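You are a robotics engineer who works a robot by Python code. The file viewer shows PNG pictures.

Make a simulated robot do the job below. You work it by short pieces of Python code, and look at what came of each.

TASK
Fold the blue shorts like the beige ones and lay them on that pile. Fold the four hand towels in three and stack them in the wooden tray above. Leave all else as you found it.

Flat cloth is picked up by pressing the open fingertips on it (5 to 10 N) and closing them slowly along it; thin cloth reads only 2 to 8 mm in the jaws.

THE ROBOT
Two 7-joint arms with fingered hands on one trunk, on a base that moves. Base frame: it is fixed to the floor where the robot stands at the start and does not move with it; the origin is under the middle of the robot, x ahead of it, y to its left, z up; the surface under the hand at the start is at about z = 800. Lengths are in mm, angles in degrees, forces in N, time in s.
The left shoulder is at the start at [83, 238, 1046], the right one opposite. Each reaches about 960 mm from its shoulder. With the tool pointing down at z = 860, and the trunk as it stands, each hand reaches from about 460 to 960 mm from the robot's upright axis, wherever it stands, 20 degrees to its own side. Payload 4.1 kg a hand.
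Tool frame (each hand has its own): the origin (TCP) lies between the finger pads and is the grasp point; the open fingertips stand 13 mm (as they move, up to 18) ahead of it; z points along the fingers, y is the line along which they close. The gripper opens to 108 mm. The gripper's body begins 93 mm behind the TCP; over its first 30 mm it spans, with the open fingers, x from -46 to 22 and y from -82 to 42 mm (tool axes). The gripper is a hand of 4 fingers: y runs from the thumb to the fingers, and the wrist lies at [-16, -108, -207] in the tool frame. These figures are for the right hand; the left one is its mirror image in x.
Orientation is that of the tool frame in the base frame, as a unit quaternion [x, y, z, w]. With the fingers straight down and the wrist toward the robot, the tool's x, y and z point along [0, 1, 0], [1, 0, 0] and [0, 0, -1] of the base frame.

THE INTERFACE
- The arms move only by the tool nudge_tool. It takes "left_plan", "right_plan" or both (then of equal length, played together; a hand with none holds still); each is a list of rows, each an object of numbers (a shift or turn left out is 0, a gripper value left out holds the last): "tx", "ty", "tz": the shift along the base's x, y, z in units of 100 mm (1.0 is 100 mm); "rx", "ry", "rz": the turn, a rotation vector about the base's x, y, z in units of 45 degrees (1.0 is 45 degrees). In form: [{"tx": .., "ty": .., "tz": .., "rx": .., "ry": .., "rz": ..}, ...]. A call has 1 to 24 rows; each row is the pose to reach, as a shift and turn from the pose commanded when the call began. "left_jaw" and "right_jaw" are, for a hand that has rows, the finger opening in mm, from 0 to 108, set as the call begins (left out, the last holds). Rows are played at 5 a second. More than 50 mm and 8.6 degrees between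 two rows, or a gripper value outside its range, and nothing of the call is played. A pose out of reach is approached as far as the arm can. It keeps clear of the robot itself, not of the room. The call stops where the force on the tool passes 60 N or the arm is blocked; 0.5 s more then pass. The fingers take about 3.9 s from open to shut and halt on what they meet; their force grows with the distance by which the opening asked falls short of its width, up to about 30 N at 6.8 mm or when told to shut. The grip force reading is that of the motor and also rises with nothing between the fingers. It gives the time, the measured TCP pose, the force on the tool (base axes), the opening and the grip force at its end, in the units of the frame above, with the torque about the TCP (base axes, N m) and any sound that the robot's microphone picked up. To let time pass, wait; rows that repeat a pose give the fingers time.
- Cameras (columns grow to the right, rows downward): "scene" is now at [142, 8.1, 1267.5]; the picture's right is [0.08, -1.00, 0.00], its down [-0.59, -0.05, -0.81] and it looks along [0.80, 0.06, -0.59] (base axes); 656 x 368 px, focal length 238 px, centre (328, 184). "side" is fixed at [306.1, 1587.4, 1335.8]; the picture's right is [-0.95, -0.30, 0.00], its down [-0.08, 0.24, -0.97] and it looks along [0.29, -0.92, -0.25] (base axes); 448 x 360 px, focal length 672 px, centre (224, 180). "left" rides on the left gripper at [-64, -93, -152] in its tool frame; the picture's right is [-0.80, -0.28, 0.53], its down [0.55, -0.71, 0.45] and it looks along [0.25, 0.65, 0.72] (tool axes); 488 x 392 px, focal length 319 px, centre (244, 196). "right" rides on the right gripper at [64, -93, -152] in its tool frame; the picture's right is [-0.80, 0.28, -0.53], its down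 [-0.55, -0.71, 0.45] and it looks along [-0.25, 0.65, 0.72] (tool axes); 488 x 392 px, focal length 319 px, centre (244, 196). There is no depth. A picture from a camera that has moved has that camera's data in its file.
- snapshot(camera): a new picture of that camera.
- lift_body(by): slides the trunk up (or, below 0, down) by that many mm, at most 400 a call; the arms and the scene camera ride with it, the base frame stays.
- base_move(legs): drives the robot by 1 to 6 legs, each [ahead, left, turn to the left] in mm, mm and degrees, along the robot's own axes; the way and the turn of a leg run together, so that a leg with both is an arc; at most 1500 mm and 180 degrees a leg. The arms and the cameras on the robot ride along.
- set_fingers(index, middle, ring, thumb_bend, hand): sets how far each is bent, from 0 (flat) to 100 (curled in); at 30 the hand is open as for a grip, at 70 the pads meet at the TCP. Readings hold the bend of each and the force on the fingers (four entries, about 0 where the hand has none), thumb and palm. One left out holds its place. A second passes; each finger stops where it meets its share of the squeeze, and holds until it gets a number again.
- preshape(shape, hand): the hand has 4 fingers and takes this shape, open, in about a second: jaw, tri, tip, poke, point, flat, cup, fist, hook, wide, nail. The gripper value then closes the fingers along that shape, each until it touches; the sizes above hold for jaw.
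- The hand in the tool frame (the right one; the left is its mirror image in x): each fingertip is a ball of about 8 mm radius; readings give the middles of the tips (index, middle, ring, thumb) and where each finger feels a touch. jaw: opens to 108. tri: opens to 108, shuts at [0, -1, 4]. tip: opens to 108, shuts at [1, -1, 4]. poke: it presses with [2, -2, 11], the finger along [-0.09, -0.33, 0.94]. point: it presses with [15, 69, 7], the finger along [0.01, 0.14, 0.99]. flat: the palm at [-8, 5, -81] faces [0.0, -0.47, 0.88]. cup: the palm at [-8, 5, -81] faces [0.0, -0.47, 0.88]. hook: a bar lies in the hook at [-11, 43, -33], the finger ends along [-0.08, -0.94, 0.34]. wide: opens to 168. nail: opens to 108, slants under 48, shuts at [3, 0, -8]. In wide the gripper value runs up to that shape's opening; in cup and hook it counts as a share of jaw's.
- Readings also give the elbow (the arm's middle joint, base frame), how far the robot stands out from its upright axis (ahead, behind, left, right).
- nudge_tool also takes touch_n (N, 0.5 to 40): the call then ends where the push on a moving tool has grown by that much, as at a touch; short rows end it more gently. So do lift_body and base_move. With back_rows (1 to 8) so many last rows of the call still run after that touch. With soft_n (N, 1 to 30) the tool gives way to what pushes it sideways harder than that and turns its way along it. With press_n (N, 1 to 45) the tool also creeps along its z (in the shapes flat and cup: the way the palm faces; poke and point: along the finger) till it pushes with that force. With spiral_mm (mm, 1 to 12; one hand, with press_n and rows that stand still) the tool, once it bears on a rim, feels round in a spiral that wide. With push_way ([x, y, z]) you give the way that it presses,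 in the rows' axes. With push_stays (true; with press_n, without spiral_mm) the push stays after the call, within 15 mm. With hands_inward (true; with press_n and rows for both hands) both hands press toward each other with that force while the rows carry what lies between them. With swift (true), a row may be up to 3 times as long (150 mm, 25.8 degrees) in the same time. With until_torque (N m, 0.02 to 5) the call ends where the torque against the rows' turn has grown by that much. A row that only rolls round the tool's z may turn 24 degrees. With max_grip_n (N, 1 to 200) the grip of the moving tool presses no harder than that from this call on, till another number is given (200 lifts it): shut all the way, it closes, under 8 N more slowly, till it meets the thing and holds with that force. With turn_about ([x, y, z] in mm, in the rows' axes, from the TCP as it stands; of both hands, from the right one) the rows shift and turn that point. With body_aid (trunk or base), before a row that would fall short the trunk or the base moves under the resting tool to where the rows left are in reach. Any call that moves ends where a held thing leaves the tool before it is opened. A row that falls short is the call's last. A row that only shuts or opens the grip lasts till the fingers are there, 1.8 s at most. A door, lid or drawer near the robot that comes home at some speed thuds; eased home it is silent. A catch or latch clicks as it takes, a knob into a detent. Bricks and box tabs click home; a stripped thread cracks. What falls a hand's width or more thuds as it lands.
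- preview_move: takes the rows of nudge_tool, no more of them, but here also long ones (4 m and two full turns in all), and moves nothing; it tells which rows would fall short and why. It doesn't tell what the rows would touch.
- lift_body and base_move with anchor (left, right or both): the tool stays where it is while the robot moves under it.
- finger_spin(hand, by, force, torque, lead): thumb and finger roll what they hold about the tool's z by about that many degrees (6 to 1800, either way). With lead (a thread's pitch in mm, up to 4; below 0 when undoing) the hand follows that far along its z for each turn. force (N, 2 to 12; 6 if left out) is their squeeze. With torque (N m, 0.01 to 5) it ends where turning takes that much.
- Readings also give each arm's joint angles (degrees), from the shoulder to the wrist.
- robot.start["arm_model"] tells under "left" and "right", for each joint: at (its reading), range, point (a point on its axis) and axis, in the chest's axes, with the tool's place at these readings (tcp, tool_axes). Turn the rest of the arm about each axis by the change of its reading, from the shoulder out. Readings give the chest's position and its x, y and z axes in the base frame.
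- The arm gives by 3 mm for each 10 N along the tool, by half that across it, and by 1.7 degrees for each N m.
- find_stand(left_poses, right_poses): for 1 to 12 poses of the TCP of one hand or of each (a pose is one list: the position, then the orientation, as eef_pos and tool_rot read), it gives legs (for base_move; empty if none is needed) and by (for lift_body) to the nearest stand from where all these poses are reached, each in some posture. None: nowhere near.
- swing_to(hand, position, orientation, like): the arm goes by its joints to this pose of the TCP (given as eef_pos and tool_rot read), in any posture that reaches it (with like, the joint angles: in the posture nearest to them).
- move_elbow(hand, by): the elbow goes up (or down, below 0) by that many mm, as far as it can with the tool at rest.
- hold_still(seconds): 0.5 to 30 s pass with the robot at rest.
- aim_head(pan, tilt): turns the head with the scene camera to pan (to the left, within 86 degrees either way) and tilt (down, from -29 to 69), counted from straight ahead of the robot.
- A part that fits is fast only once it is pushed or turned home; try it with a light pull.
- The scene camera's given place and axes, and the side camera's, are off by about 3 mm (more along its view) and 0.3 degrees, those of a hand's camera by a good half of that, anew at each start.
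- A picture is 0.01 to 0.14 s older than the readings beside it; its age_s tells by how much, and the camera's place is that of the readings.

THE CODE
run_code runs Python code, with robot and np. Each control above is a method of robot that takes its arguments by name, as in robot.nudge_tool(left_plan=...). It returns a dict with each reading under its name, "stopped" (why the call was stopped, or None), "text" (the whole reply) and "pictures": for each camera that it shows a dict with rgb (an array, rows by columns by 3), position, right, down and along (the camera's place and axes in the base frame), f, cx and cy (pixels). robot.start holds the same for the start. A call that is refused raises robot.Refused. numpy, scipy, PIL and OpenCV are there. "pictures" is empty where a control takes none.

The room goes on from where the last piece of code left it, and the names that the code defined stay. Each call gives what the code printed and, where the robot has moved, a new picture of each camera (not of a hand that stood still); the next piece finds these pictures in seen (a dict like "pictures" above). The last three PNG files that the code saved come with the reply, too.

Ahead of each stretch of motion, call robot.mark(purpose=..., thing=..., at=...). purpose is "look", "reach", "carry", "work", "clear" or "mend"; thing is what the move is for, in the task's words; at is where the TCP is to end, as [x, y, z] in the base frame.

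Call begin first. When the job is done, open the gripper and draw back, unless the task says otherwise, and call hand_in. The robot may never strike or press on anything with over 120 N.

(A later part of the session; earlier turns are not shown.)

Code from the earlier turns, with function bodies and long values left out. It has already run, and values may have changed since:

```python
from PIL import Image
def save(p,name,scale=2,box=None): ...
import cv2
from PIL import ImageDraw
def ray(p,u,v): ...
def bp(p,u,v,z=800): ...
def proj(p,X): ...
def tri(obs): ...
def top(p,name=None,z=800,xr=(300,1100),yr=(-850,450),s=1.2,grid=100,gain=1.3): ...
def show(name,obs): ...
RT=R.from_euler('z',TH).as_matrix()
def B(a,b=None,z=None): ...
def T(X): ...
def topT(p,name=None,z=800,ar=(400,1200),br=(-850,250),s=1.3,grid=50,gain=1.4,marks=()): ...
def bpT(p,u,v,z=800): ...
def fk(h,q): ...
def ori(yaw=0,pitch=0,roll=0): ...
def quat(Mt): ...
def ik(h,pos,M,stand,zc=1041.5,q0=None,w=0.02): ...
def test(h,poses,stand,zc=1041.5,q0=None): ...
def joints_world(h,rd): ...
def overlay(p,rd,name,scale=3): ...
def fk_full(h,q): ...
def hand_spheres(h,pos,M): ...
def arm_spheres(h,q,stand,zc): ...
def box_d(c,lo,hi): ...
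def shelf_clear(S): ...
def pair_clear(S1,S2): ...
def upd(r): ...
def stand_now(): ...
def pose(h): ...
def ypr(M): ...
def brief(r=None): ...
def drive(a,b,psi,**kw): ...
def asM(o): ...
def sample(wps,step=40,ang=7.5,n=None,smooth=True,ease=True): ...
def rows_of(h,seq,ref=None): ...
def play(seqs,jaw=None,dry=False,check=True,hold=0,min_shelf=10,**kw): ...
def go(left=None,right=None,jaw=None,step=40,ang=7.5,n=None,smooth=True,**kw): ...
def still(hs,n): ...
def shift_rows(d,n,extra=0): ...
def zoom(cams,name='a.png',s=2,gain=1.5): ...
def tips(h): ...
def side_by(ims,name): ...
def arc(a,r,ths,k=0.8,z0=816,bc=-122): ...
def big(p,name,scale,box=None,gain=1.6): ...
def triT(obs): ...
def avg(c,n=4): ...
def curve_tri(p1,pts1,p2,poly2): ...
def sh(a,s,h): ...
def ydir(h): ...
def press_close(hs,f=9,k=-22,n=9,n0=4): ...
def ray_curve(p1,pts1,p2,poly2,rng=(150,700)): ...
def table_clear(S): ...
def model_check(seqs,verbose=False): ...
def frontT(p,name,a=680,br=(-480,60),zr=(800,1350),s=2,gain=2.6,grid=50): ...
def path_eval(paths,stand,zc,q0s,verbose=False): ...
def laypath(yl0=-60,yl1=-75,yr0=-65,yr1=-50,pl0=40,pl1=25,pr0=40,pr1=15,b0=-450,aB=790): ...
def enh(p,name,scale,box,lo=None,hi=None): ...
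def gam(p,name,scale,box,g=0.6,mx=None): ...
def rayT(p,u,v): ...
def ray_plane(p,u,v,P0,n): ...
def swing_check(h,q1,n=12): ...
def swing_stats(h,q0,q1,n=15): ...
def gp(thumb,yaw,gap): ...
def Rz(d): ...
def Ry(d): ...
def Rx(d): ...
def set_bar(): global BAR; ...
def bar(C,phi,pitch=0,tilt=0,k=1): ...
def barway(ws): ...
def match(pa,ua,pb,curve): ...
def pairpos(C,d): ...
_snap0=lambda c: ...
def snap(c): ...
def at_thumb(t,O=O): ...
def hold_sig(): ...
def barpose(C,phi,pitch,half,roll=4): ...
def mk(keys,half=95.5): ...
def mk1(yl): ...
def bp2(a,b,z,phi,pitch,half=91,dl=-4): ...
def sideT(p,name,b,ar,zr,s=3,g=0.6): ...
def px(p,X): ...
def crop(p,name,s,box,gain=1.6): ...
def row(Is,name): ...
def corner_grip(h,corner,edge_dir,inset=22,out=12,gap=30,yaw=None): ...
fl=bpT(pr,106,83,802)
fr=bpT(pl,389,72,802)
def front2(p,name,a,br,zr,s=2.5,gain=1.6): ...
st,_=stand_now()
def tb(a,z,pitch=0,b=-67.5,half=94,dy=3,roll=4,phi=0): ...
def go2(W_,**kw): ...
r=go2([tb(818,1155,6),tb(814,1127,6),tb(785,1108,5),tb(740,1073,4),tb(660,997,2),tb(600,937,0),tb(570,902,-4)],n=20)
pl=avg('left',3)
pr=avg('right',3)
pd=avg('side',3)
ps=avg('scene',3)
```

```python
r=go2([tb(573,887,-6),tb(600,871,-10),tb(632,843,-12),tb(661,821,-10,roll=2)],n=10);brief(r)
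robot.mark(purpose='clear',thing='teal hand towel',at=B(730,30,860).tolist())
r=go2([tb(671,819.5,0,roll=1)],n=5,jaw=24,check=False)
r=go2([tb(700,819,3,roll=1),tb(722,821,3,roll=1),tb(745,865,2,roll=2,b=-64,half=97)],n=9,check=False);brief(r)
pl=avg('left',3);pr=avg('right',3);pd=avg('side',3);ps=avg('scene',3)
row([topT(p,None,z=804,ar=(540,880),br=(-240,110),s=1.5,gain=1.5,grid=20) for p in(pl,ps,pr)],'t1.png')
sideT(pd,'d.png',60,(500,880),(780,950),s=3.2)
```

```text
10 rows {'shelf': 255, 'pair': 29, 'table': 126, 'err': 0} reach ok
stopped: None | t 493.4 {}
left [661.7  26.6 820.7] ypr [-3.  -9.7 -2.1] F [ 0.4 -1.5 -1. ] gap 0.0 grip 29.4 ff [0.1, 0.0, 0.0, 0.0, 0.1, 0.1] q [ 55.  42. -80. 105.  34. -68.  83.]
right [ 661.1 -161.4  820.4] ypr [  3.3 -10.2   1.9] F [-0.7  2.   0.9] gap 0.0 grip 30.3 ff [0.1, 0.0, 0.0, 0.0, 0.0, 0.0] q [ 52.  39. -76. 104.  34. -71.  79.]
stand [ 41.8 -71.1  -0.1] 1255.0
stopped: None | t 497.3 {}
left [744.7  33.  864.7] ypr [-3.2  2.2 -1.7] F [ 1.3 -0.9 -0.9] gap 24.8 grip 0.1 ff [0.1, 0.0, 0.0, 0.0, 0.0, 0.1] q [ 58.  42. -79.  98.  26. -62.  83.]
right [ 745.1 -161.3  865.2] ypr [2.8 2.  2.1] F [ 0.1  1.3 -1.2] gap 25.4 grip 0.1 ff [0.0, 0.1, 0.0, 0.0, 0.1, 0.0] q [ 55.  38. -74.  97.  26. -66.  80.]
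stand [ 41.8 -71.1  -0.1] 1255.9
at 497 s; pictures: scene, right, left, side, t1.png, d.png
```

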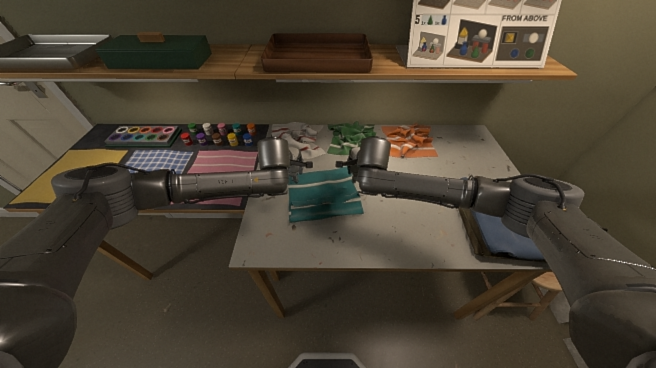

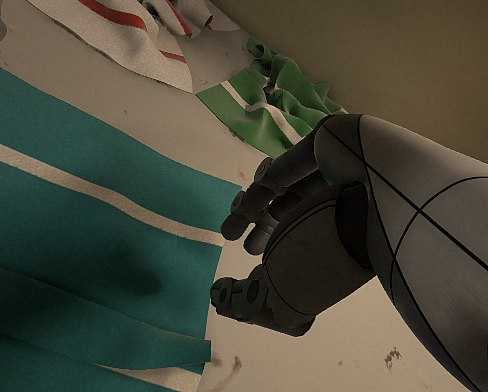

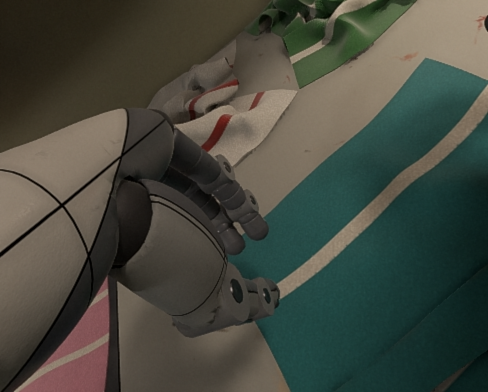

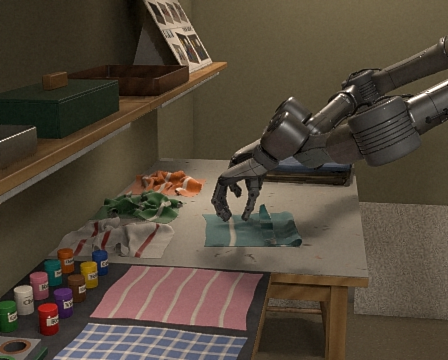

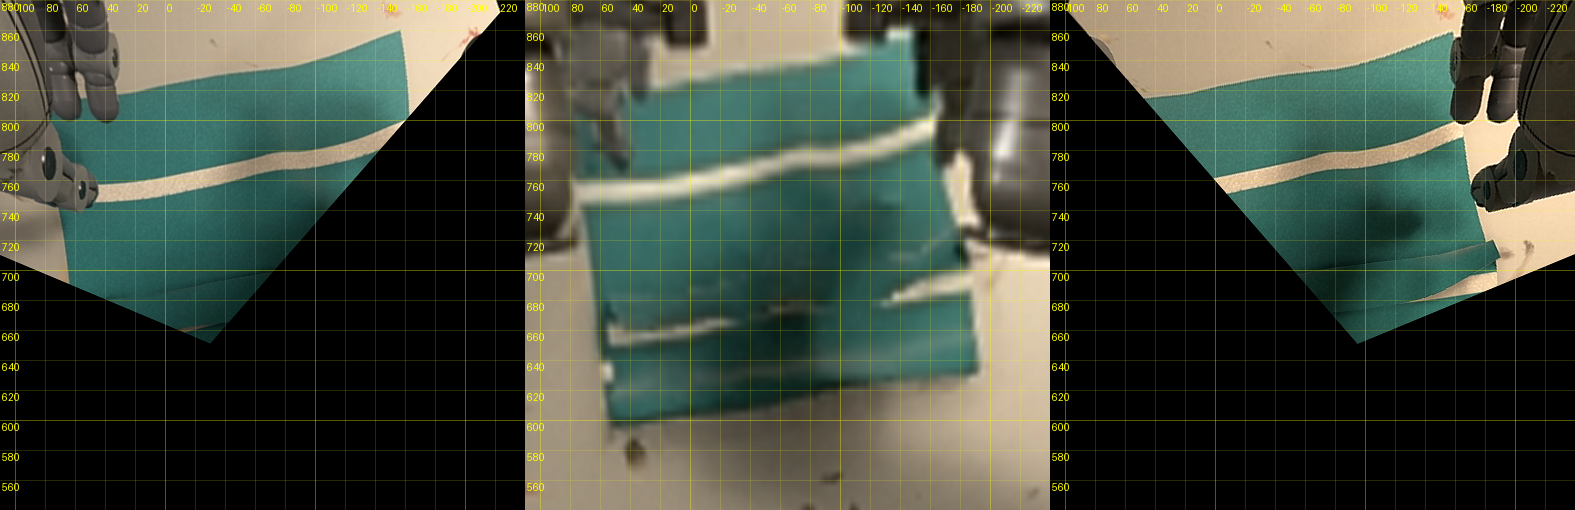

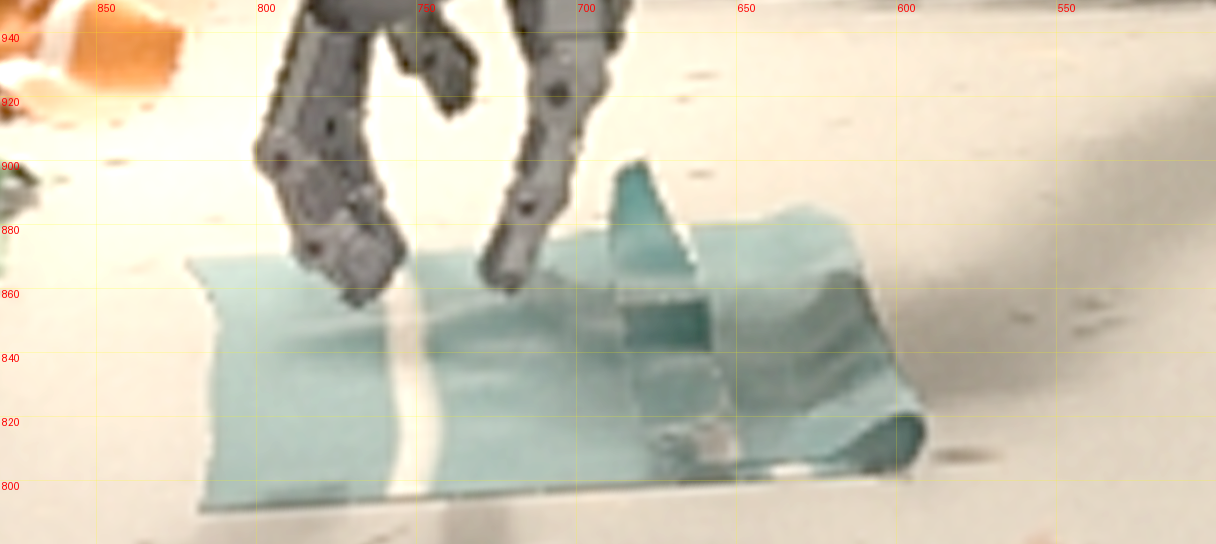

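```python
pd=avg('side',12);ps=avg('scene',12);pr=avg('right',6)
crop(pd,'d.png',14,(230,195,315,255),1.3);crop(ps,'s.png',12,(280,160,375,230),2.0);crop(pr,'r.png',5,(0,240,240,392),2.4)
```

```text
at 497 s; pictures: d.png, s.png, r.png
```

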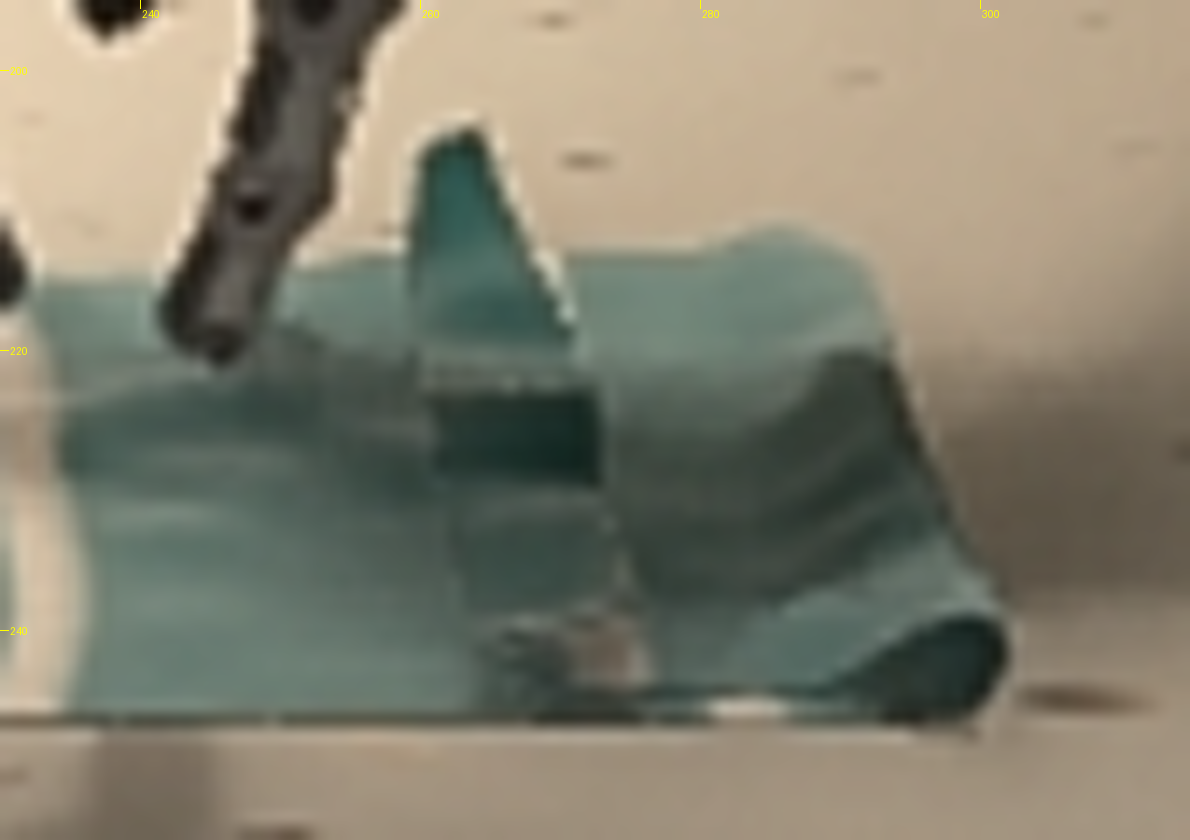

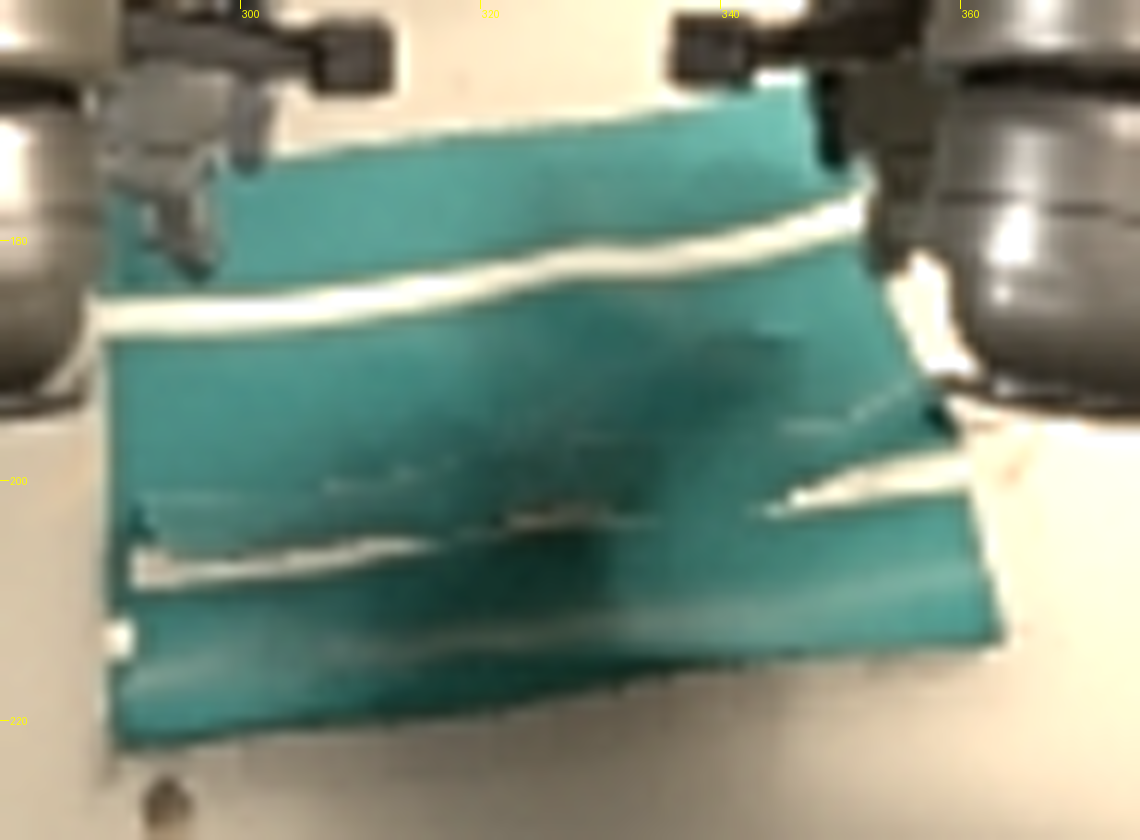

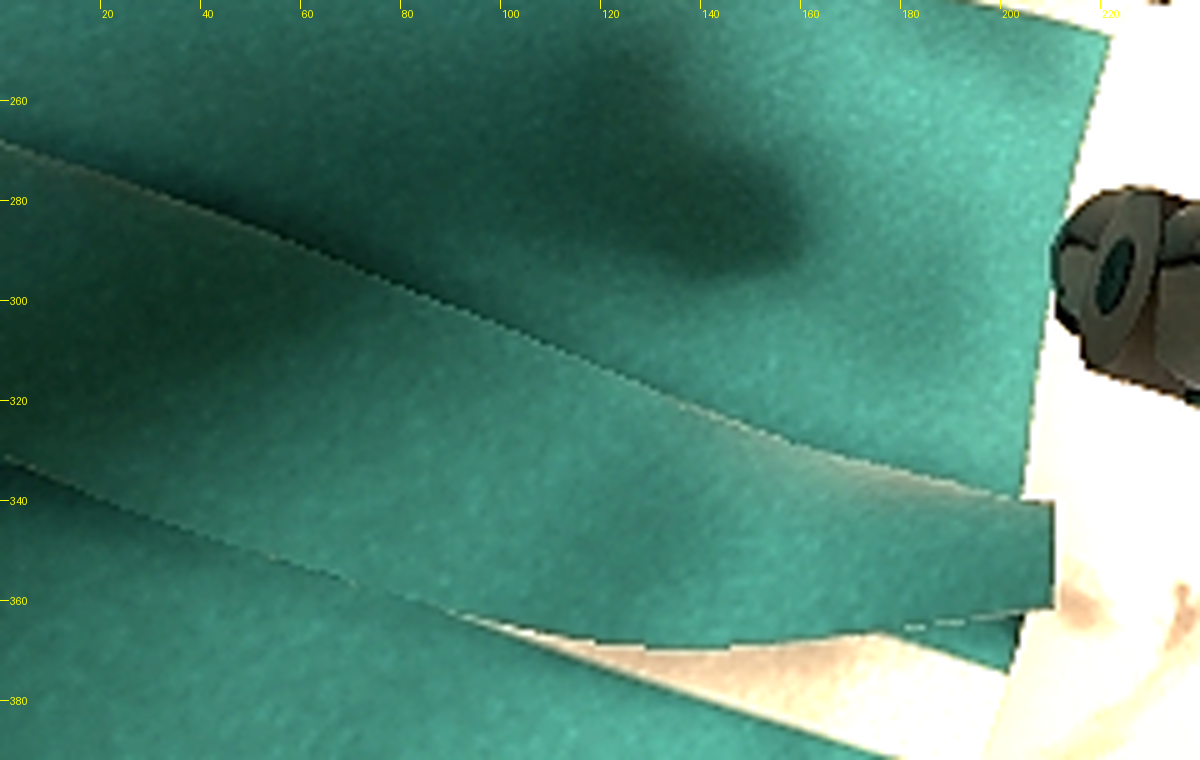

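```python
robot.mark(purpose='look',thing='wooden tray')
r=upd(robot.aim_head(pan=0,tilt=22));pu=avg('scene',6)
crop(pu,'s.png',2,(0,0,656,368),1.4);print(T(pu['position']))
```

```text
[ 189.9  -73.2 1504.1]
at 499 s; pictures: scene, side, s.png
```

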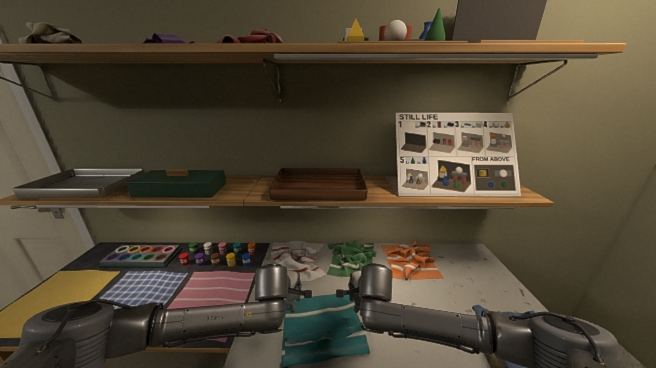

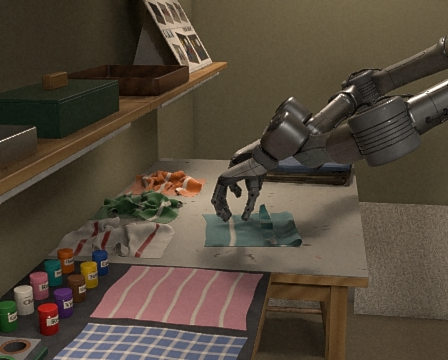

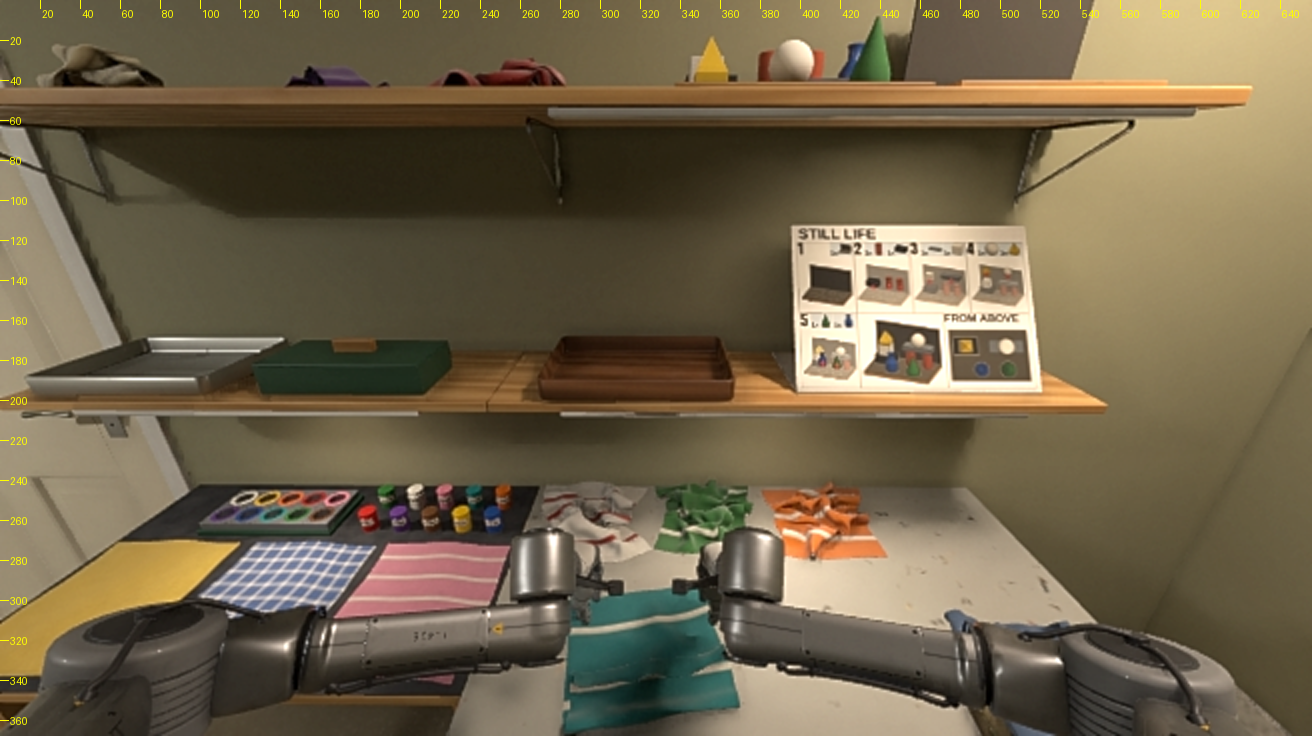

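```python
def onA(p,u,v,a):
    o=T(p['position']);d=T(p['along']+(u-p['cx'])/p['f']*p['right']+(v-p['cy'])/p['f']*p['down']);return np.round(o+d*(a-o[0])/d[0])
def onZ(p,u,v,z): return np.round(bpT(p,u,v,z))
print('back underside',onA(pu,330,63.3,1150));zu=onA(pu,330,63.3,1150)[2]
print('front bottom',onZ(pu,330,51.5,zu),'if a=895',onA(pu,330,51.5,895),'top',onA(pu,330,43,895),'lamp',onA(pu,330,58,930),onA(pu,275,58,930))
print('bracket',onA(pu,280,101,1150),onZ(pu,264,60,zu),onA(pu,264,60,950))
print('wall/table',onZ(pu,330,243,800),'shelf back',onZ(pu,375,176,1150),'shelf front',onZ(pu,330,203,1150))
for u in [(269,184),(367,184),(281,168),(360,168)]: print('rim',onZ(pu,*u,1189))
crop(pu,'s.png',9,(255,155,385,215),2.2)
```

```text
back underside [1150.  -79. 1583.]
front bottom [ 841.  -77. 1583.] if a=895 [ 895.  -77. 1590.] top [ 895.  -77. 1609.] lamp [ 930.  -77. 1578.] [ 930.   75. 1578.]
bracket [1150.  112. 1454.] [1036.  131. 1583.] [ 950.  111. 1575.]
wall/table [1153.  -81.  800.] shelf back [1147. -273. 1150.] shelf front [ 891.  -79. 1150.]
rim [ 960.  135. 1189.]
rim [ 961. -208. 1189.]
rim [1138.  126. 1189.]
rim [1138. -206. 1189.]
at 499 s; pictures: s.png
```

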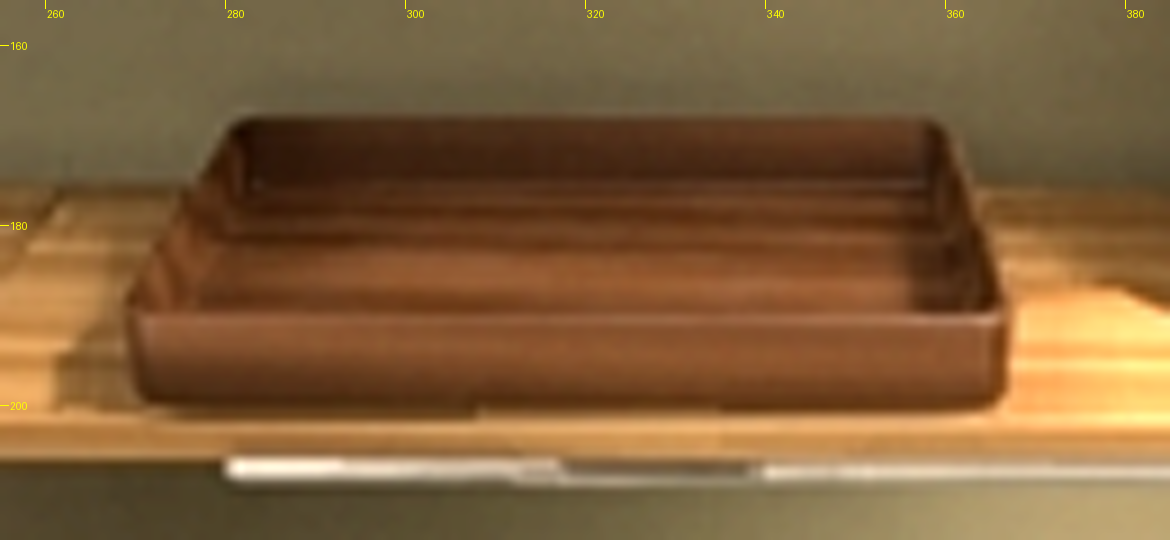

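```python
pd=avg('side',10);crop(pd,'d.png',8,(55,50,215,115),3.0)
for zr in(1189,1200,1206):
    print(zr,[np.round(px(pd,X),1) for X in [(915,128,zr),(915,-205,zr),(1115,128,zr),(1115,-205,zr),(915,128,1150),(915,-205,1150)]])
```

```text
1189 [array([152. ,  77.8]), array([184.7,  64.7]), array([62.2, 76.4]), array([110.5,  63.8]), array([152.5,  96.2]), array([184.9,  79.9])]
1200 [array([151.9,  72.6]), array([184.7,  60.5]), array([61.9, 71.2]), array([110.3,  59.5]), array([152.5,  96.2]), array([184.9,  79.9])]
1206 [array([151.8,  69.7]), array([184.6,  58.1]), array([61.7, 68.4]), array([110.2,  57.2]), array([152.5,  96.2]), array([184.9,  79.9])]
at 499 s; pictures: d.png
```

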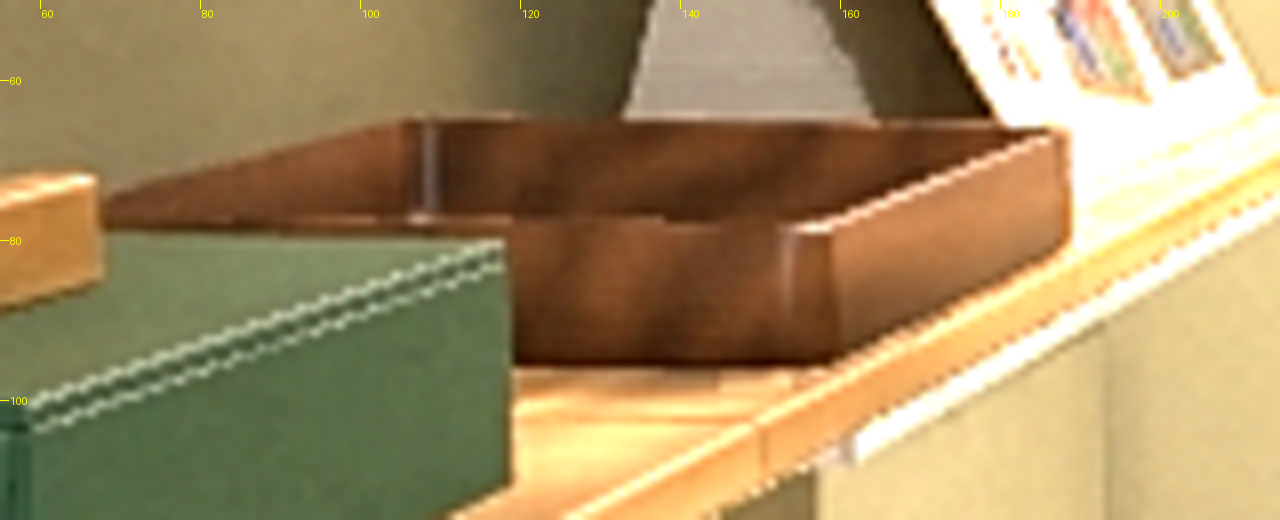

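```python
_shelf0=shelf_clear
def shelf_clear(S):
    d=_shelf0(S)
    for c,r_ in S: d=min(d,box_d(c,(860,-900,1575),(1200,1500,1612))-r_,box_d(c,(1152,-900,700),(1300,1500,1700))-r_,box_d(c,(905,-204,1150),(912,120,1189))-r_)
    return d
r=upd(robot.aim_head(pan=0,tilt=42))
gl=gp((583,29),5,32);gr=gp((612,-168),11,32);print(gl,gr)
robot.mark(purpose='reach',thing='teal hand towel (its fold)',at=B(*gl,816).tolist())
r=go(left=[((*(gl-[3,0]),860),ori(5,3,-2))],right=[((*(gr-[3,0]),860),ori(11,3,2))],jaw=32,n=6);brief(r)
pl=avg('left',3);pr=avg('right',3)
mk_=[t[:2] for h in('left','right') for t in tips(h)]
row([topT(p,None,z=812,ar=(560,760),br=(-220,80),s=2.6,gain=1.8,marks=mk_,grid=20) for p in(pl,pr)],'t1.png')
row([crop(pl,None,1.6,(0,0,488,392),2),crop(pr,None,1.6,(0,0,488,392),2)],'r.png')
```

```text
[606.9  31.1] [ 635.6 -163.4]
6 rows {'shelf': 205, 'pair': 37, 'table': 154, 'err': 0} reach ok
stopped: None | t 501.4 {}
left [604.1  31.3 860.3] ypr [ 4.9  3.2 -2.2] F [1.3 1.5 0.7] gap 31.1 grip 0.1 ff [0.0, 0.1, 0.0, 0.1, 0.0, 0.1] q [ 48.  44. -81. 122.  12. -84.  99.]
right [ 632.7 -163.5  860.1] ypr [10.7  3.   1.9] F [1.2 1.2 0.5] gap 32.3 grip 0.1 ff [0.1, 0.0, 0.1, 0.1, 0.1, 0.0] q [ 48.  45. -77. 117.  16. -70.  82.]
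stand [ 41.8 -71.1  -0.1] 1256.1
at 501 s; pictures: scene, right, left, side, t1.png, r.png
```

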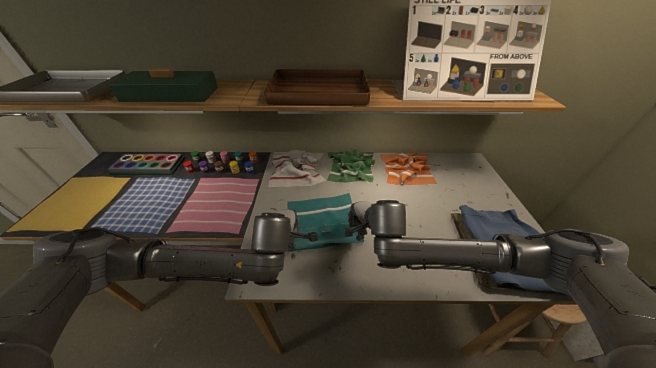

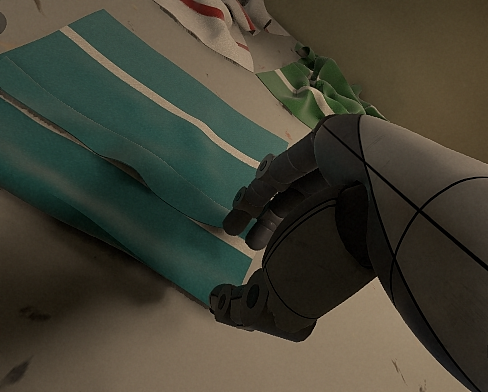

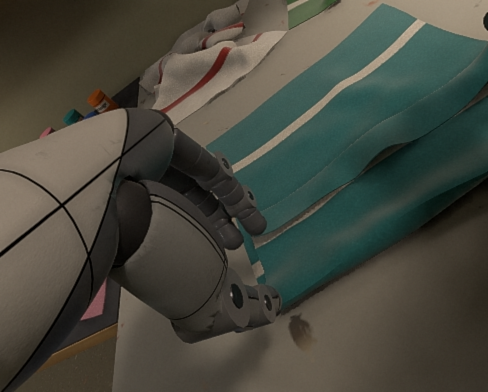

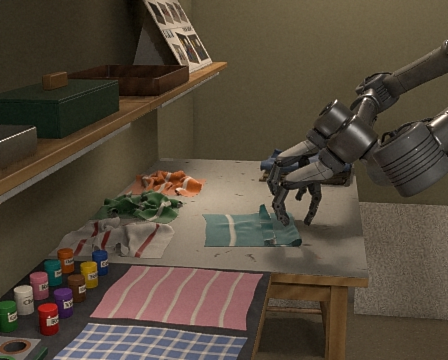

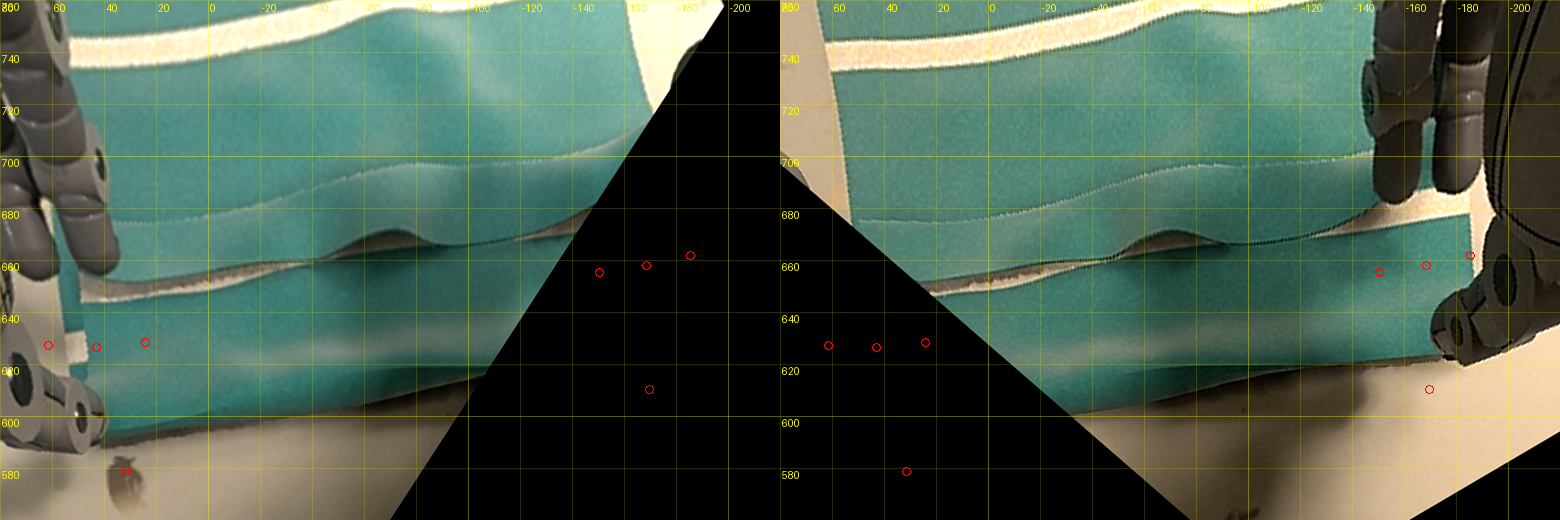

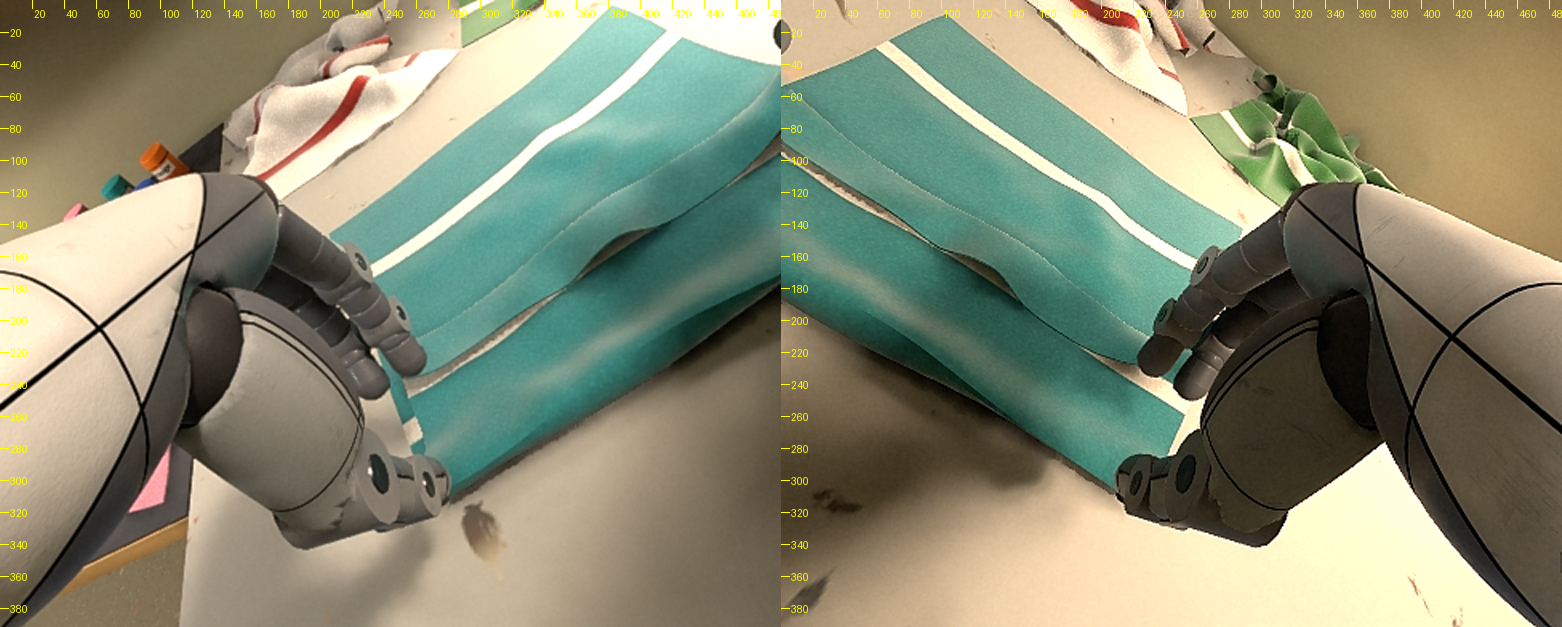

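```python
r=go(left=[((605,26,819),ori(5,3,-1.5))],right=[((634,-162,819),ori(11,3,1.5))],n=4);brief(r)
robot.mark(purpose='work',thing='teal hand towel (pinch its fold)',at=B(618,27,816).tolist())
r=press_close(['left','right'],f=6,k=13,n=8,n0=3);hold_sig()
pl=avg('left',2);pr=avg('right',2);pd=avg('side',4)
row([crop(pl,None,1.6,(0,0,488,392),2),crop(pr,None,1.6,(0,0,488,392),2)],'r.png');sideT(pd,'d.png',50,(520,800),(780,920),s=4)
```

```text
4 rows {'shelf': 277, 'pair': 31, 'table': 114, 'err': 0} reach ok
stopped: None | t 502.6 {}
left [604.8  26.  819.1] ypr [ 4.8  3.  -1.6] F [-0.4 -0.   0.6] gap 31.1 grip 0.1 ff [0.1, 0.0, 0.0, 0.0, 0.1, 0.0] q [ 47.  42. -84. 116.   9. -81. 100.]
right [ 633.4 -161.5  819.5] ypr [11.2  2.9  1.9] F [0.6 1.  1.9] gap 32.3 grip 0.1 ff [0.0, 0.0, 0.0, 0.1, 0.1, 0.0] q [ 46.  43. -79. 112.  12. -66.  82.]
stand [ 41.8 -71.1  -0.1] 1255.2
stopped: None | t 503.6 {}
left [604.6  26.1 815. ] ypr [ 4.8  3.  -1.6] F [-0.  -0.7  0.5] gap 31.1 grip 0.1 ff [0.1, 0.0, 0.1, 0.1, 0.1, 0.0] q [ 46.  42. -84. 116.   9. -81. 100.]
right [ 633.4 -160.7  815.9] ypr [11.2  2.9  2. ] F [0.6 1.6 1.6] gap 32.3 grip 0.0 ff [0.0, 0.0, 0.1, 0.0, 0.0, 0.0] q [ 45.  43. -79. 111.  12. -65.  82.]
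stand [ 41.8 -71.1  -0.1] 1255.2
stopped: None | t 505.9 {}
left [618.2  26.3 815.2] ypr [ 4.8  3.  -1.3] F [-0.7 -2.   5.7] gap 0.0 grip 30.1 ff [0.0, 0.1, 0.1, 0.1, 0.0, 0.0] q [ 47.  41. -83. 113.  10. -80.  99.]
right [ 646.2 -158.2  813.9] ypr [11.3  2.8  1.6] F [-1.5  2.5  3. ] gap 0.2 grip 29.8 ff [0.1, 0.1, 0.1, 0.0, 0.1, 0.0] q [ 46.  42. -78. 109.  13. -64.  81.]
stand [ 41.8 -71.1  -0.1] 1255.2
[[[-9.2, 6.9, 4.9], [5.7, 6.2, 5.4], [27.8, 1.2, 0.8], [-0.9, -8.4, 3.7]], [[8.2, 1.6, 3.4], [-10.8, 6.6, 3.6], [-27.2, -0.2, -0.1], [0.5, -11.5, 2.9]]]
left [17.4 16.1 30.4] right [15.2 21.3 30.1]
at 506 s; pictures: scene, right, left, side, r.png, d.png
```

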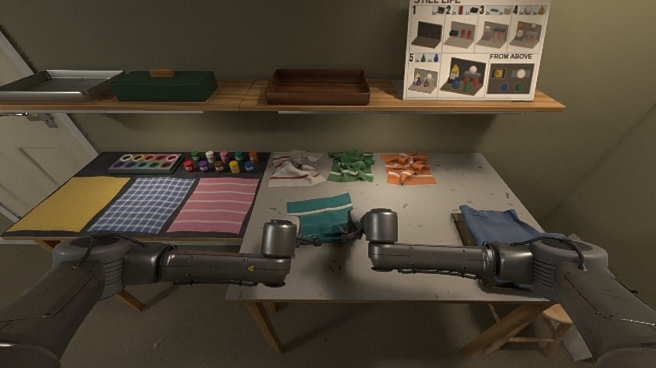

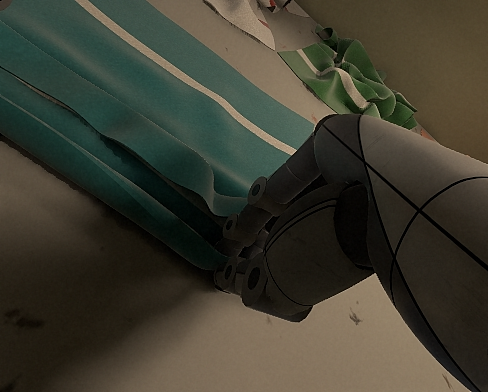

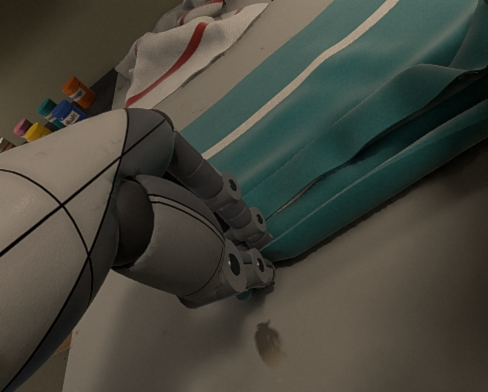

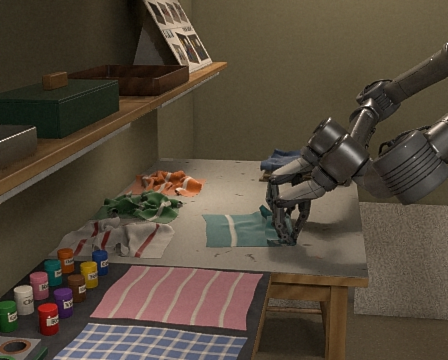

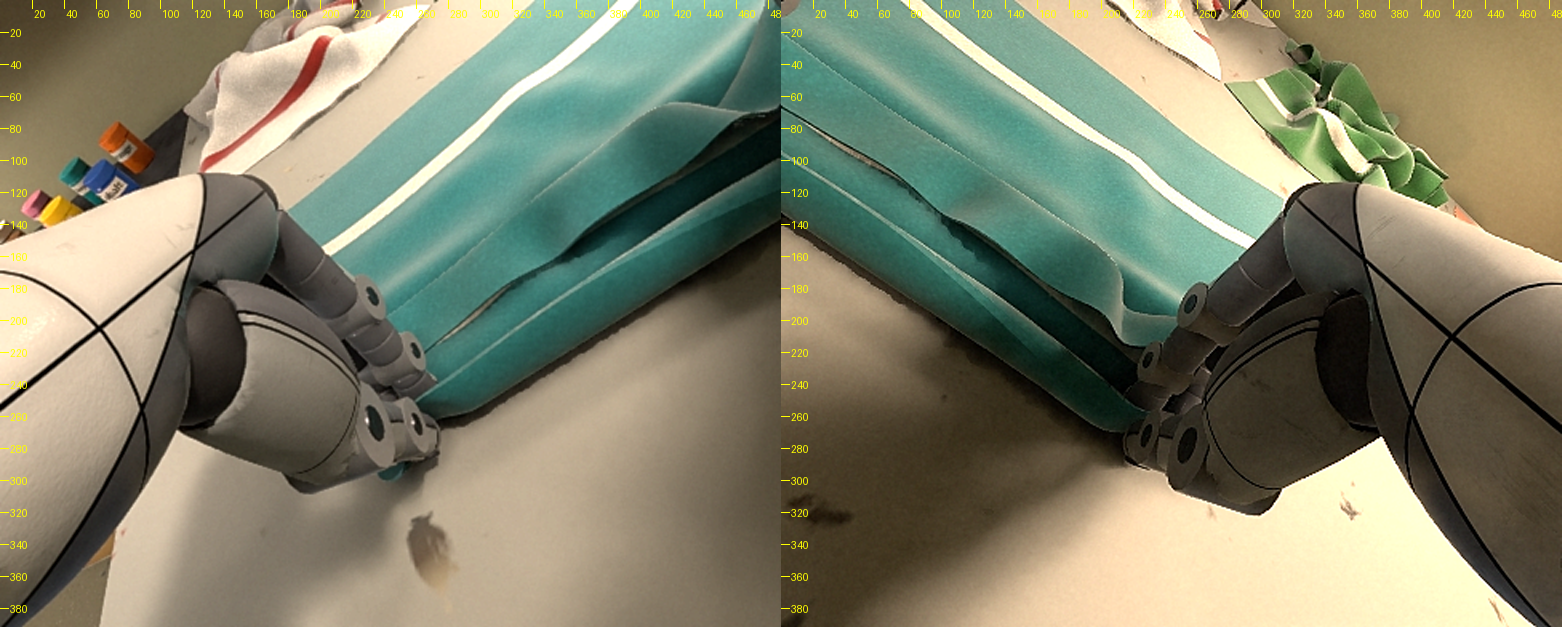

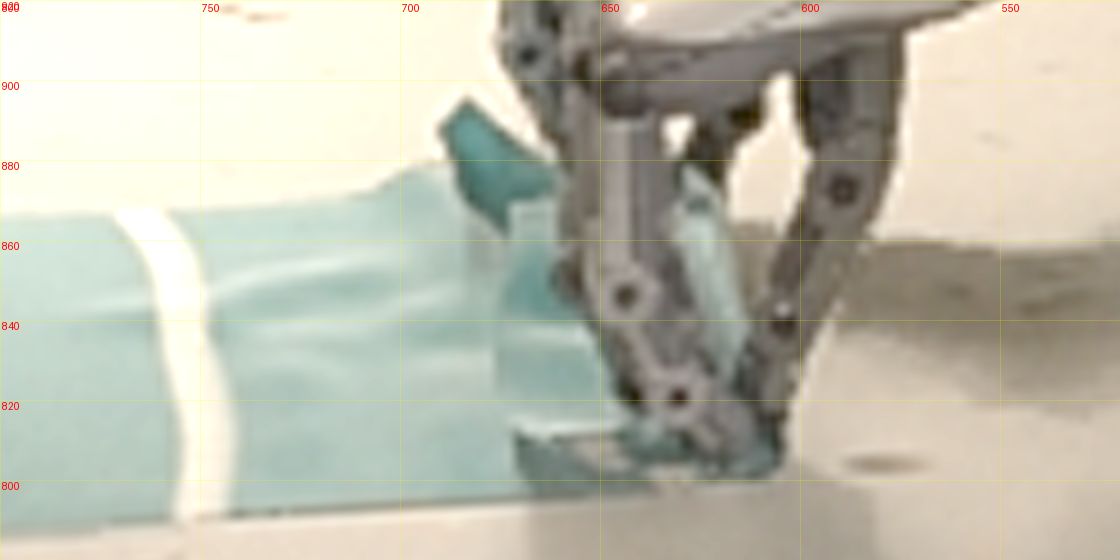

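```python
robot.mark(purpose='carry',thing='teal hand towel (to the wooden tray)',at=B(1050,52,1180).tolist())
r=go2([tb(650,870,3,b=-64,half=94,phi=7,roll=2),tb(700,980,8,b=-56,half=95,phi=3,roll=3),tb(740,1085,18,b=-48,half=95,phi=0,roll=3)],n=13);brief(r);hold_sig()
pd=avg('side',3);ps=avg('scene',3)
row([front2(ps,None,745,(-210,110),(790,1130),s=2.6,gain=2.2),sideT(pd,None,70,(650,850),(790,1130),s=2.6)],'s.png')
```

```text
13 rows {'shelf': 117, 'pair': 30, 'table': 148, 'err': 0} reach ok
stopped: None | t 509.2 {}
left [ 740.2   47.5 1082.9] ypr [-2.7 17.8 -3.1] F [ 0.4 -4.   0. ] gap 0.0 grip 30.4 ff [0.0, 0.0, 0.1, 0.0, 0.0, 0.0] q [ 67.  53. -69. 119.  26. -75.  86.]
right [ 741.1 -142.6 1083.3] ypr [ 3.2 17.9  3. ] F [1.6 4.9 0. ] gap 0.0 grip 30.1 ff [0.0, 0.0, 0.0, 0.0, 0.0, 0.0] q [ 66.  44. -66. 116.  24. -81.  84.]
stand [ 41.8 -71.1  -0.1] 1255.1
left [17.4 16.9 30.4] right [13.5 15.8 28.9]
at 512 s; pictures: scene, right, left, side, s.png
```

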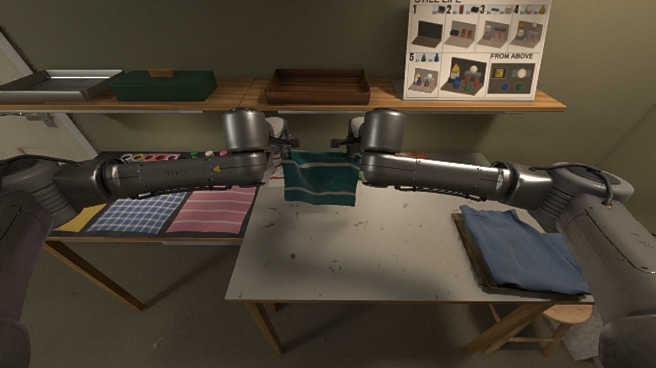

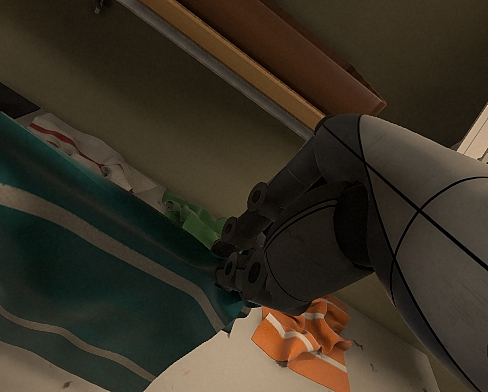

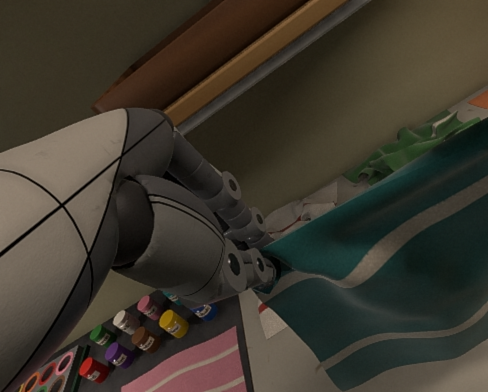

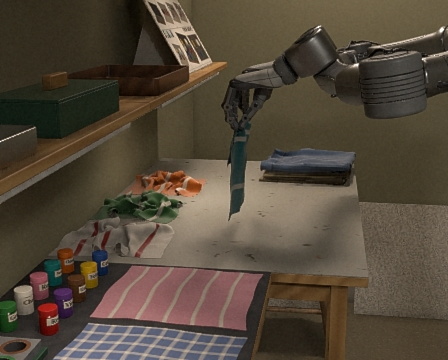

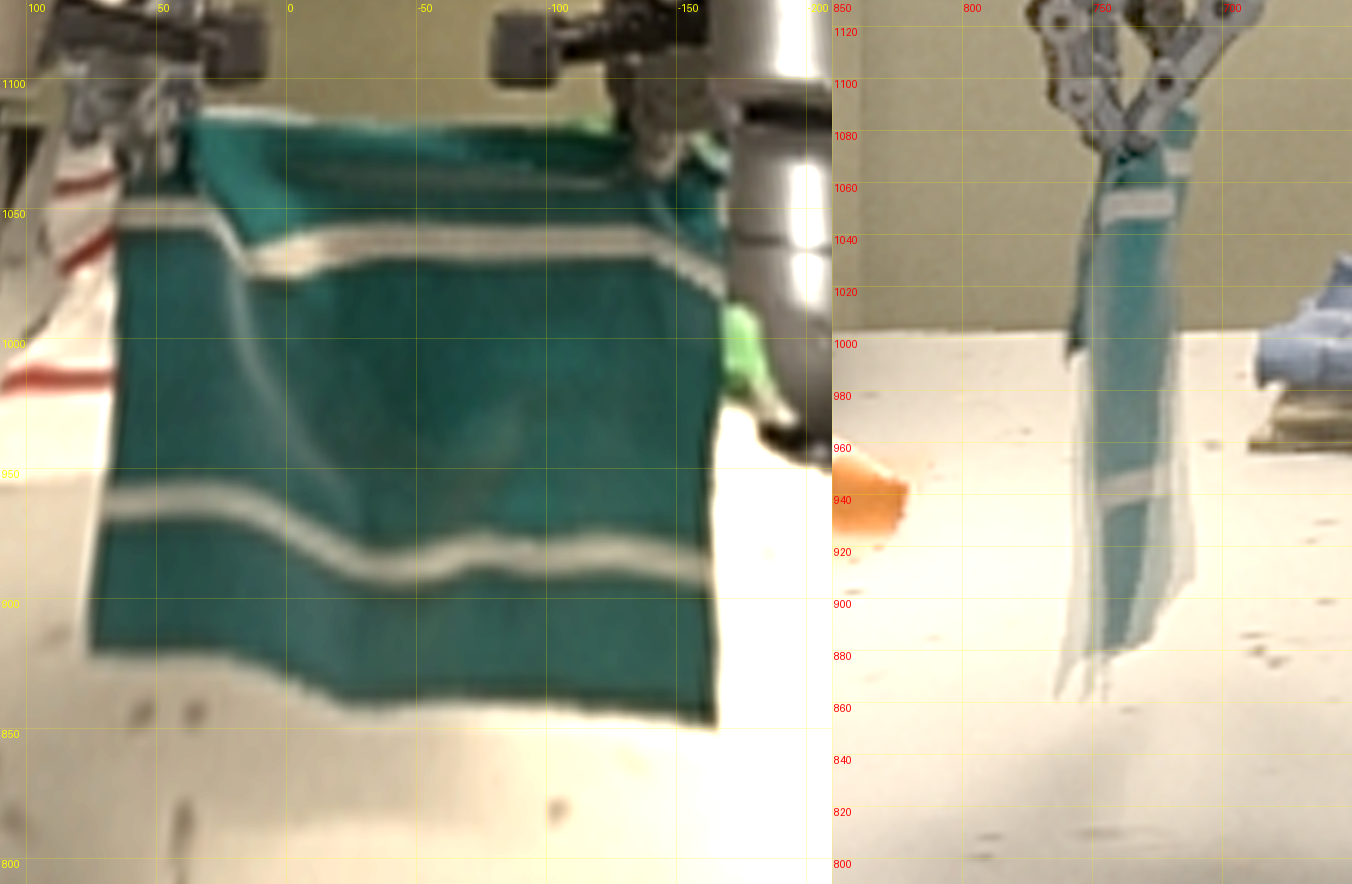

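```python
pd=avg('side',12);ps=avg('scene',6);pl=avg('left',4);pr=avg('right',4)
row([sideT(pd,None,70,(690,790),(850,1110),s=4,g=0.8),front2(ps,None,745,(-190,100),(840,1110),s=3.5,gain=2.2)],'s.png')
row([crop(pl,None,3.4,(220,160,420,392),3),crop(pr,None,3.4,(70,160,270,392),3)],'r.png')
```

```text
at 512 s; pictures: s.png, r.png
```

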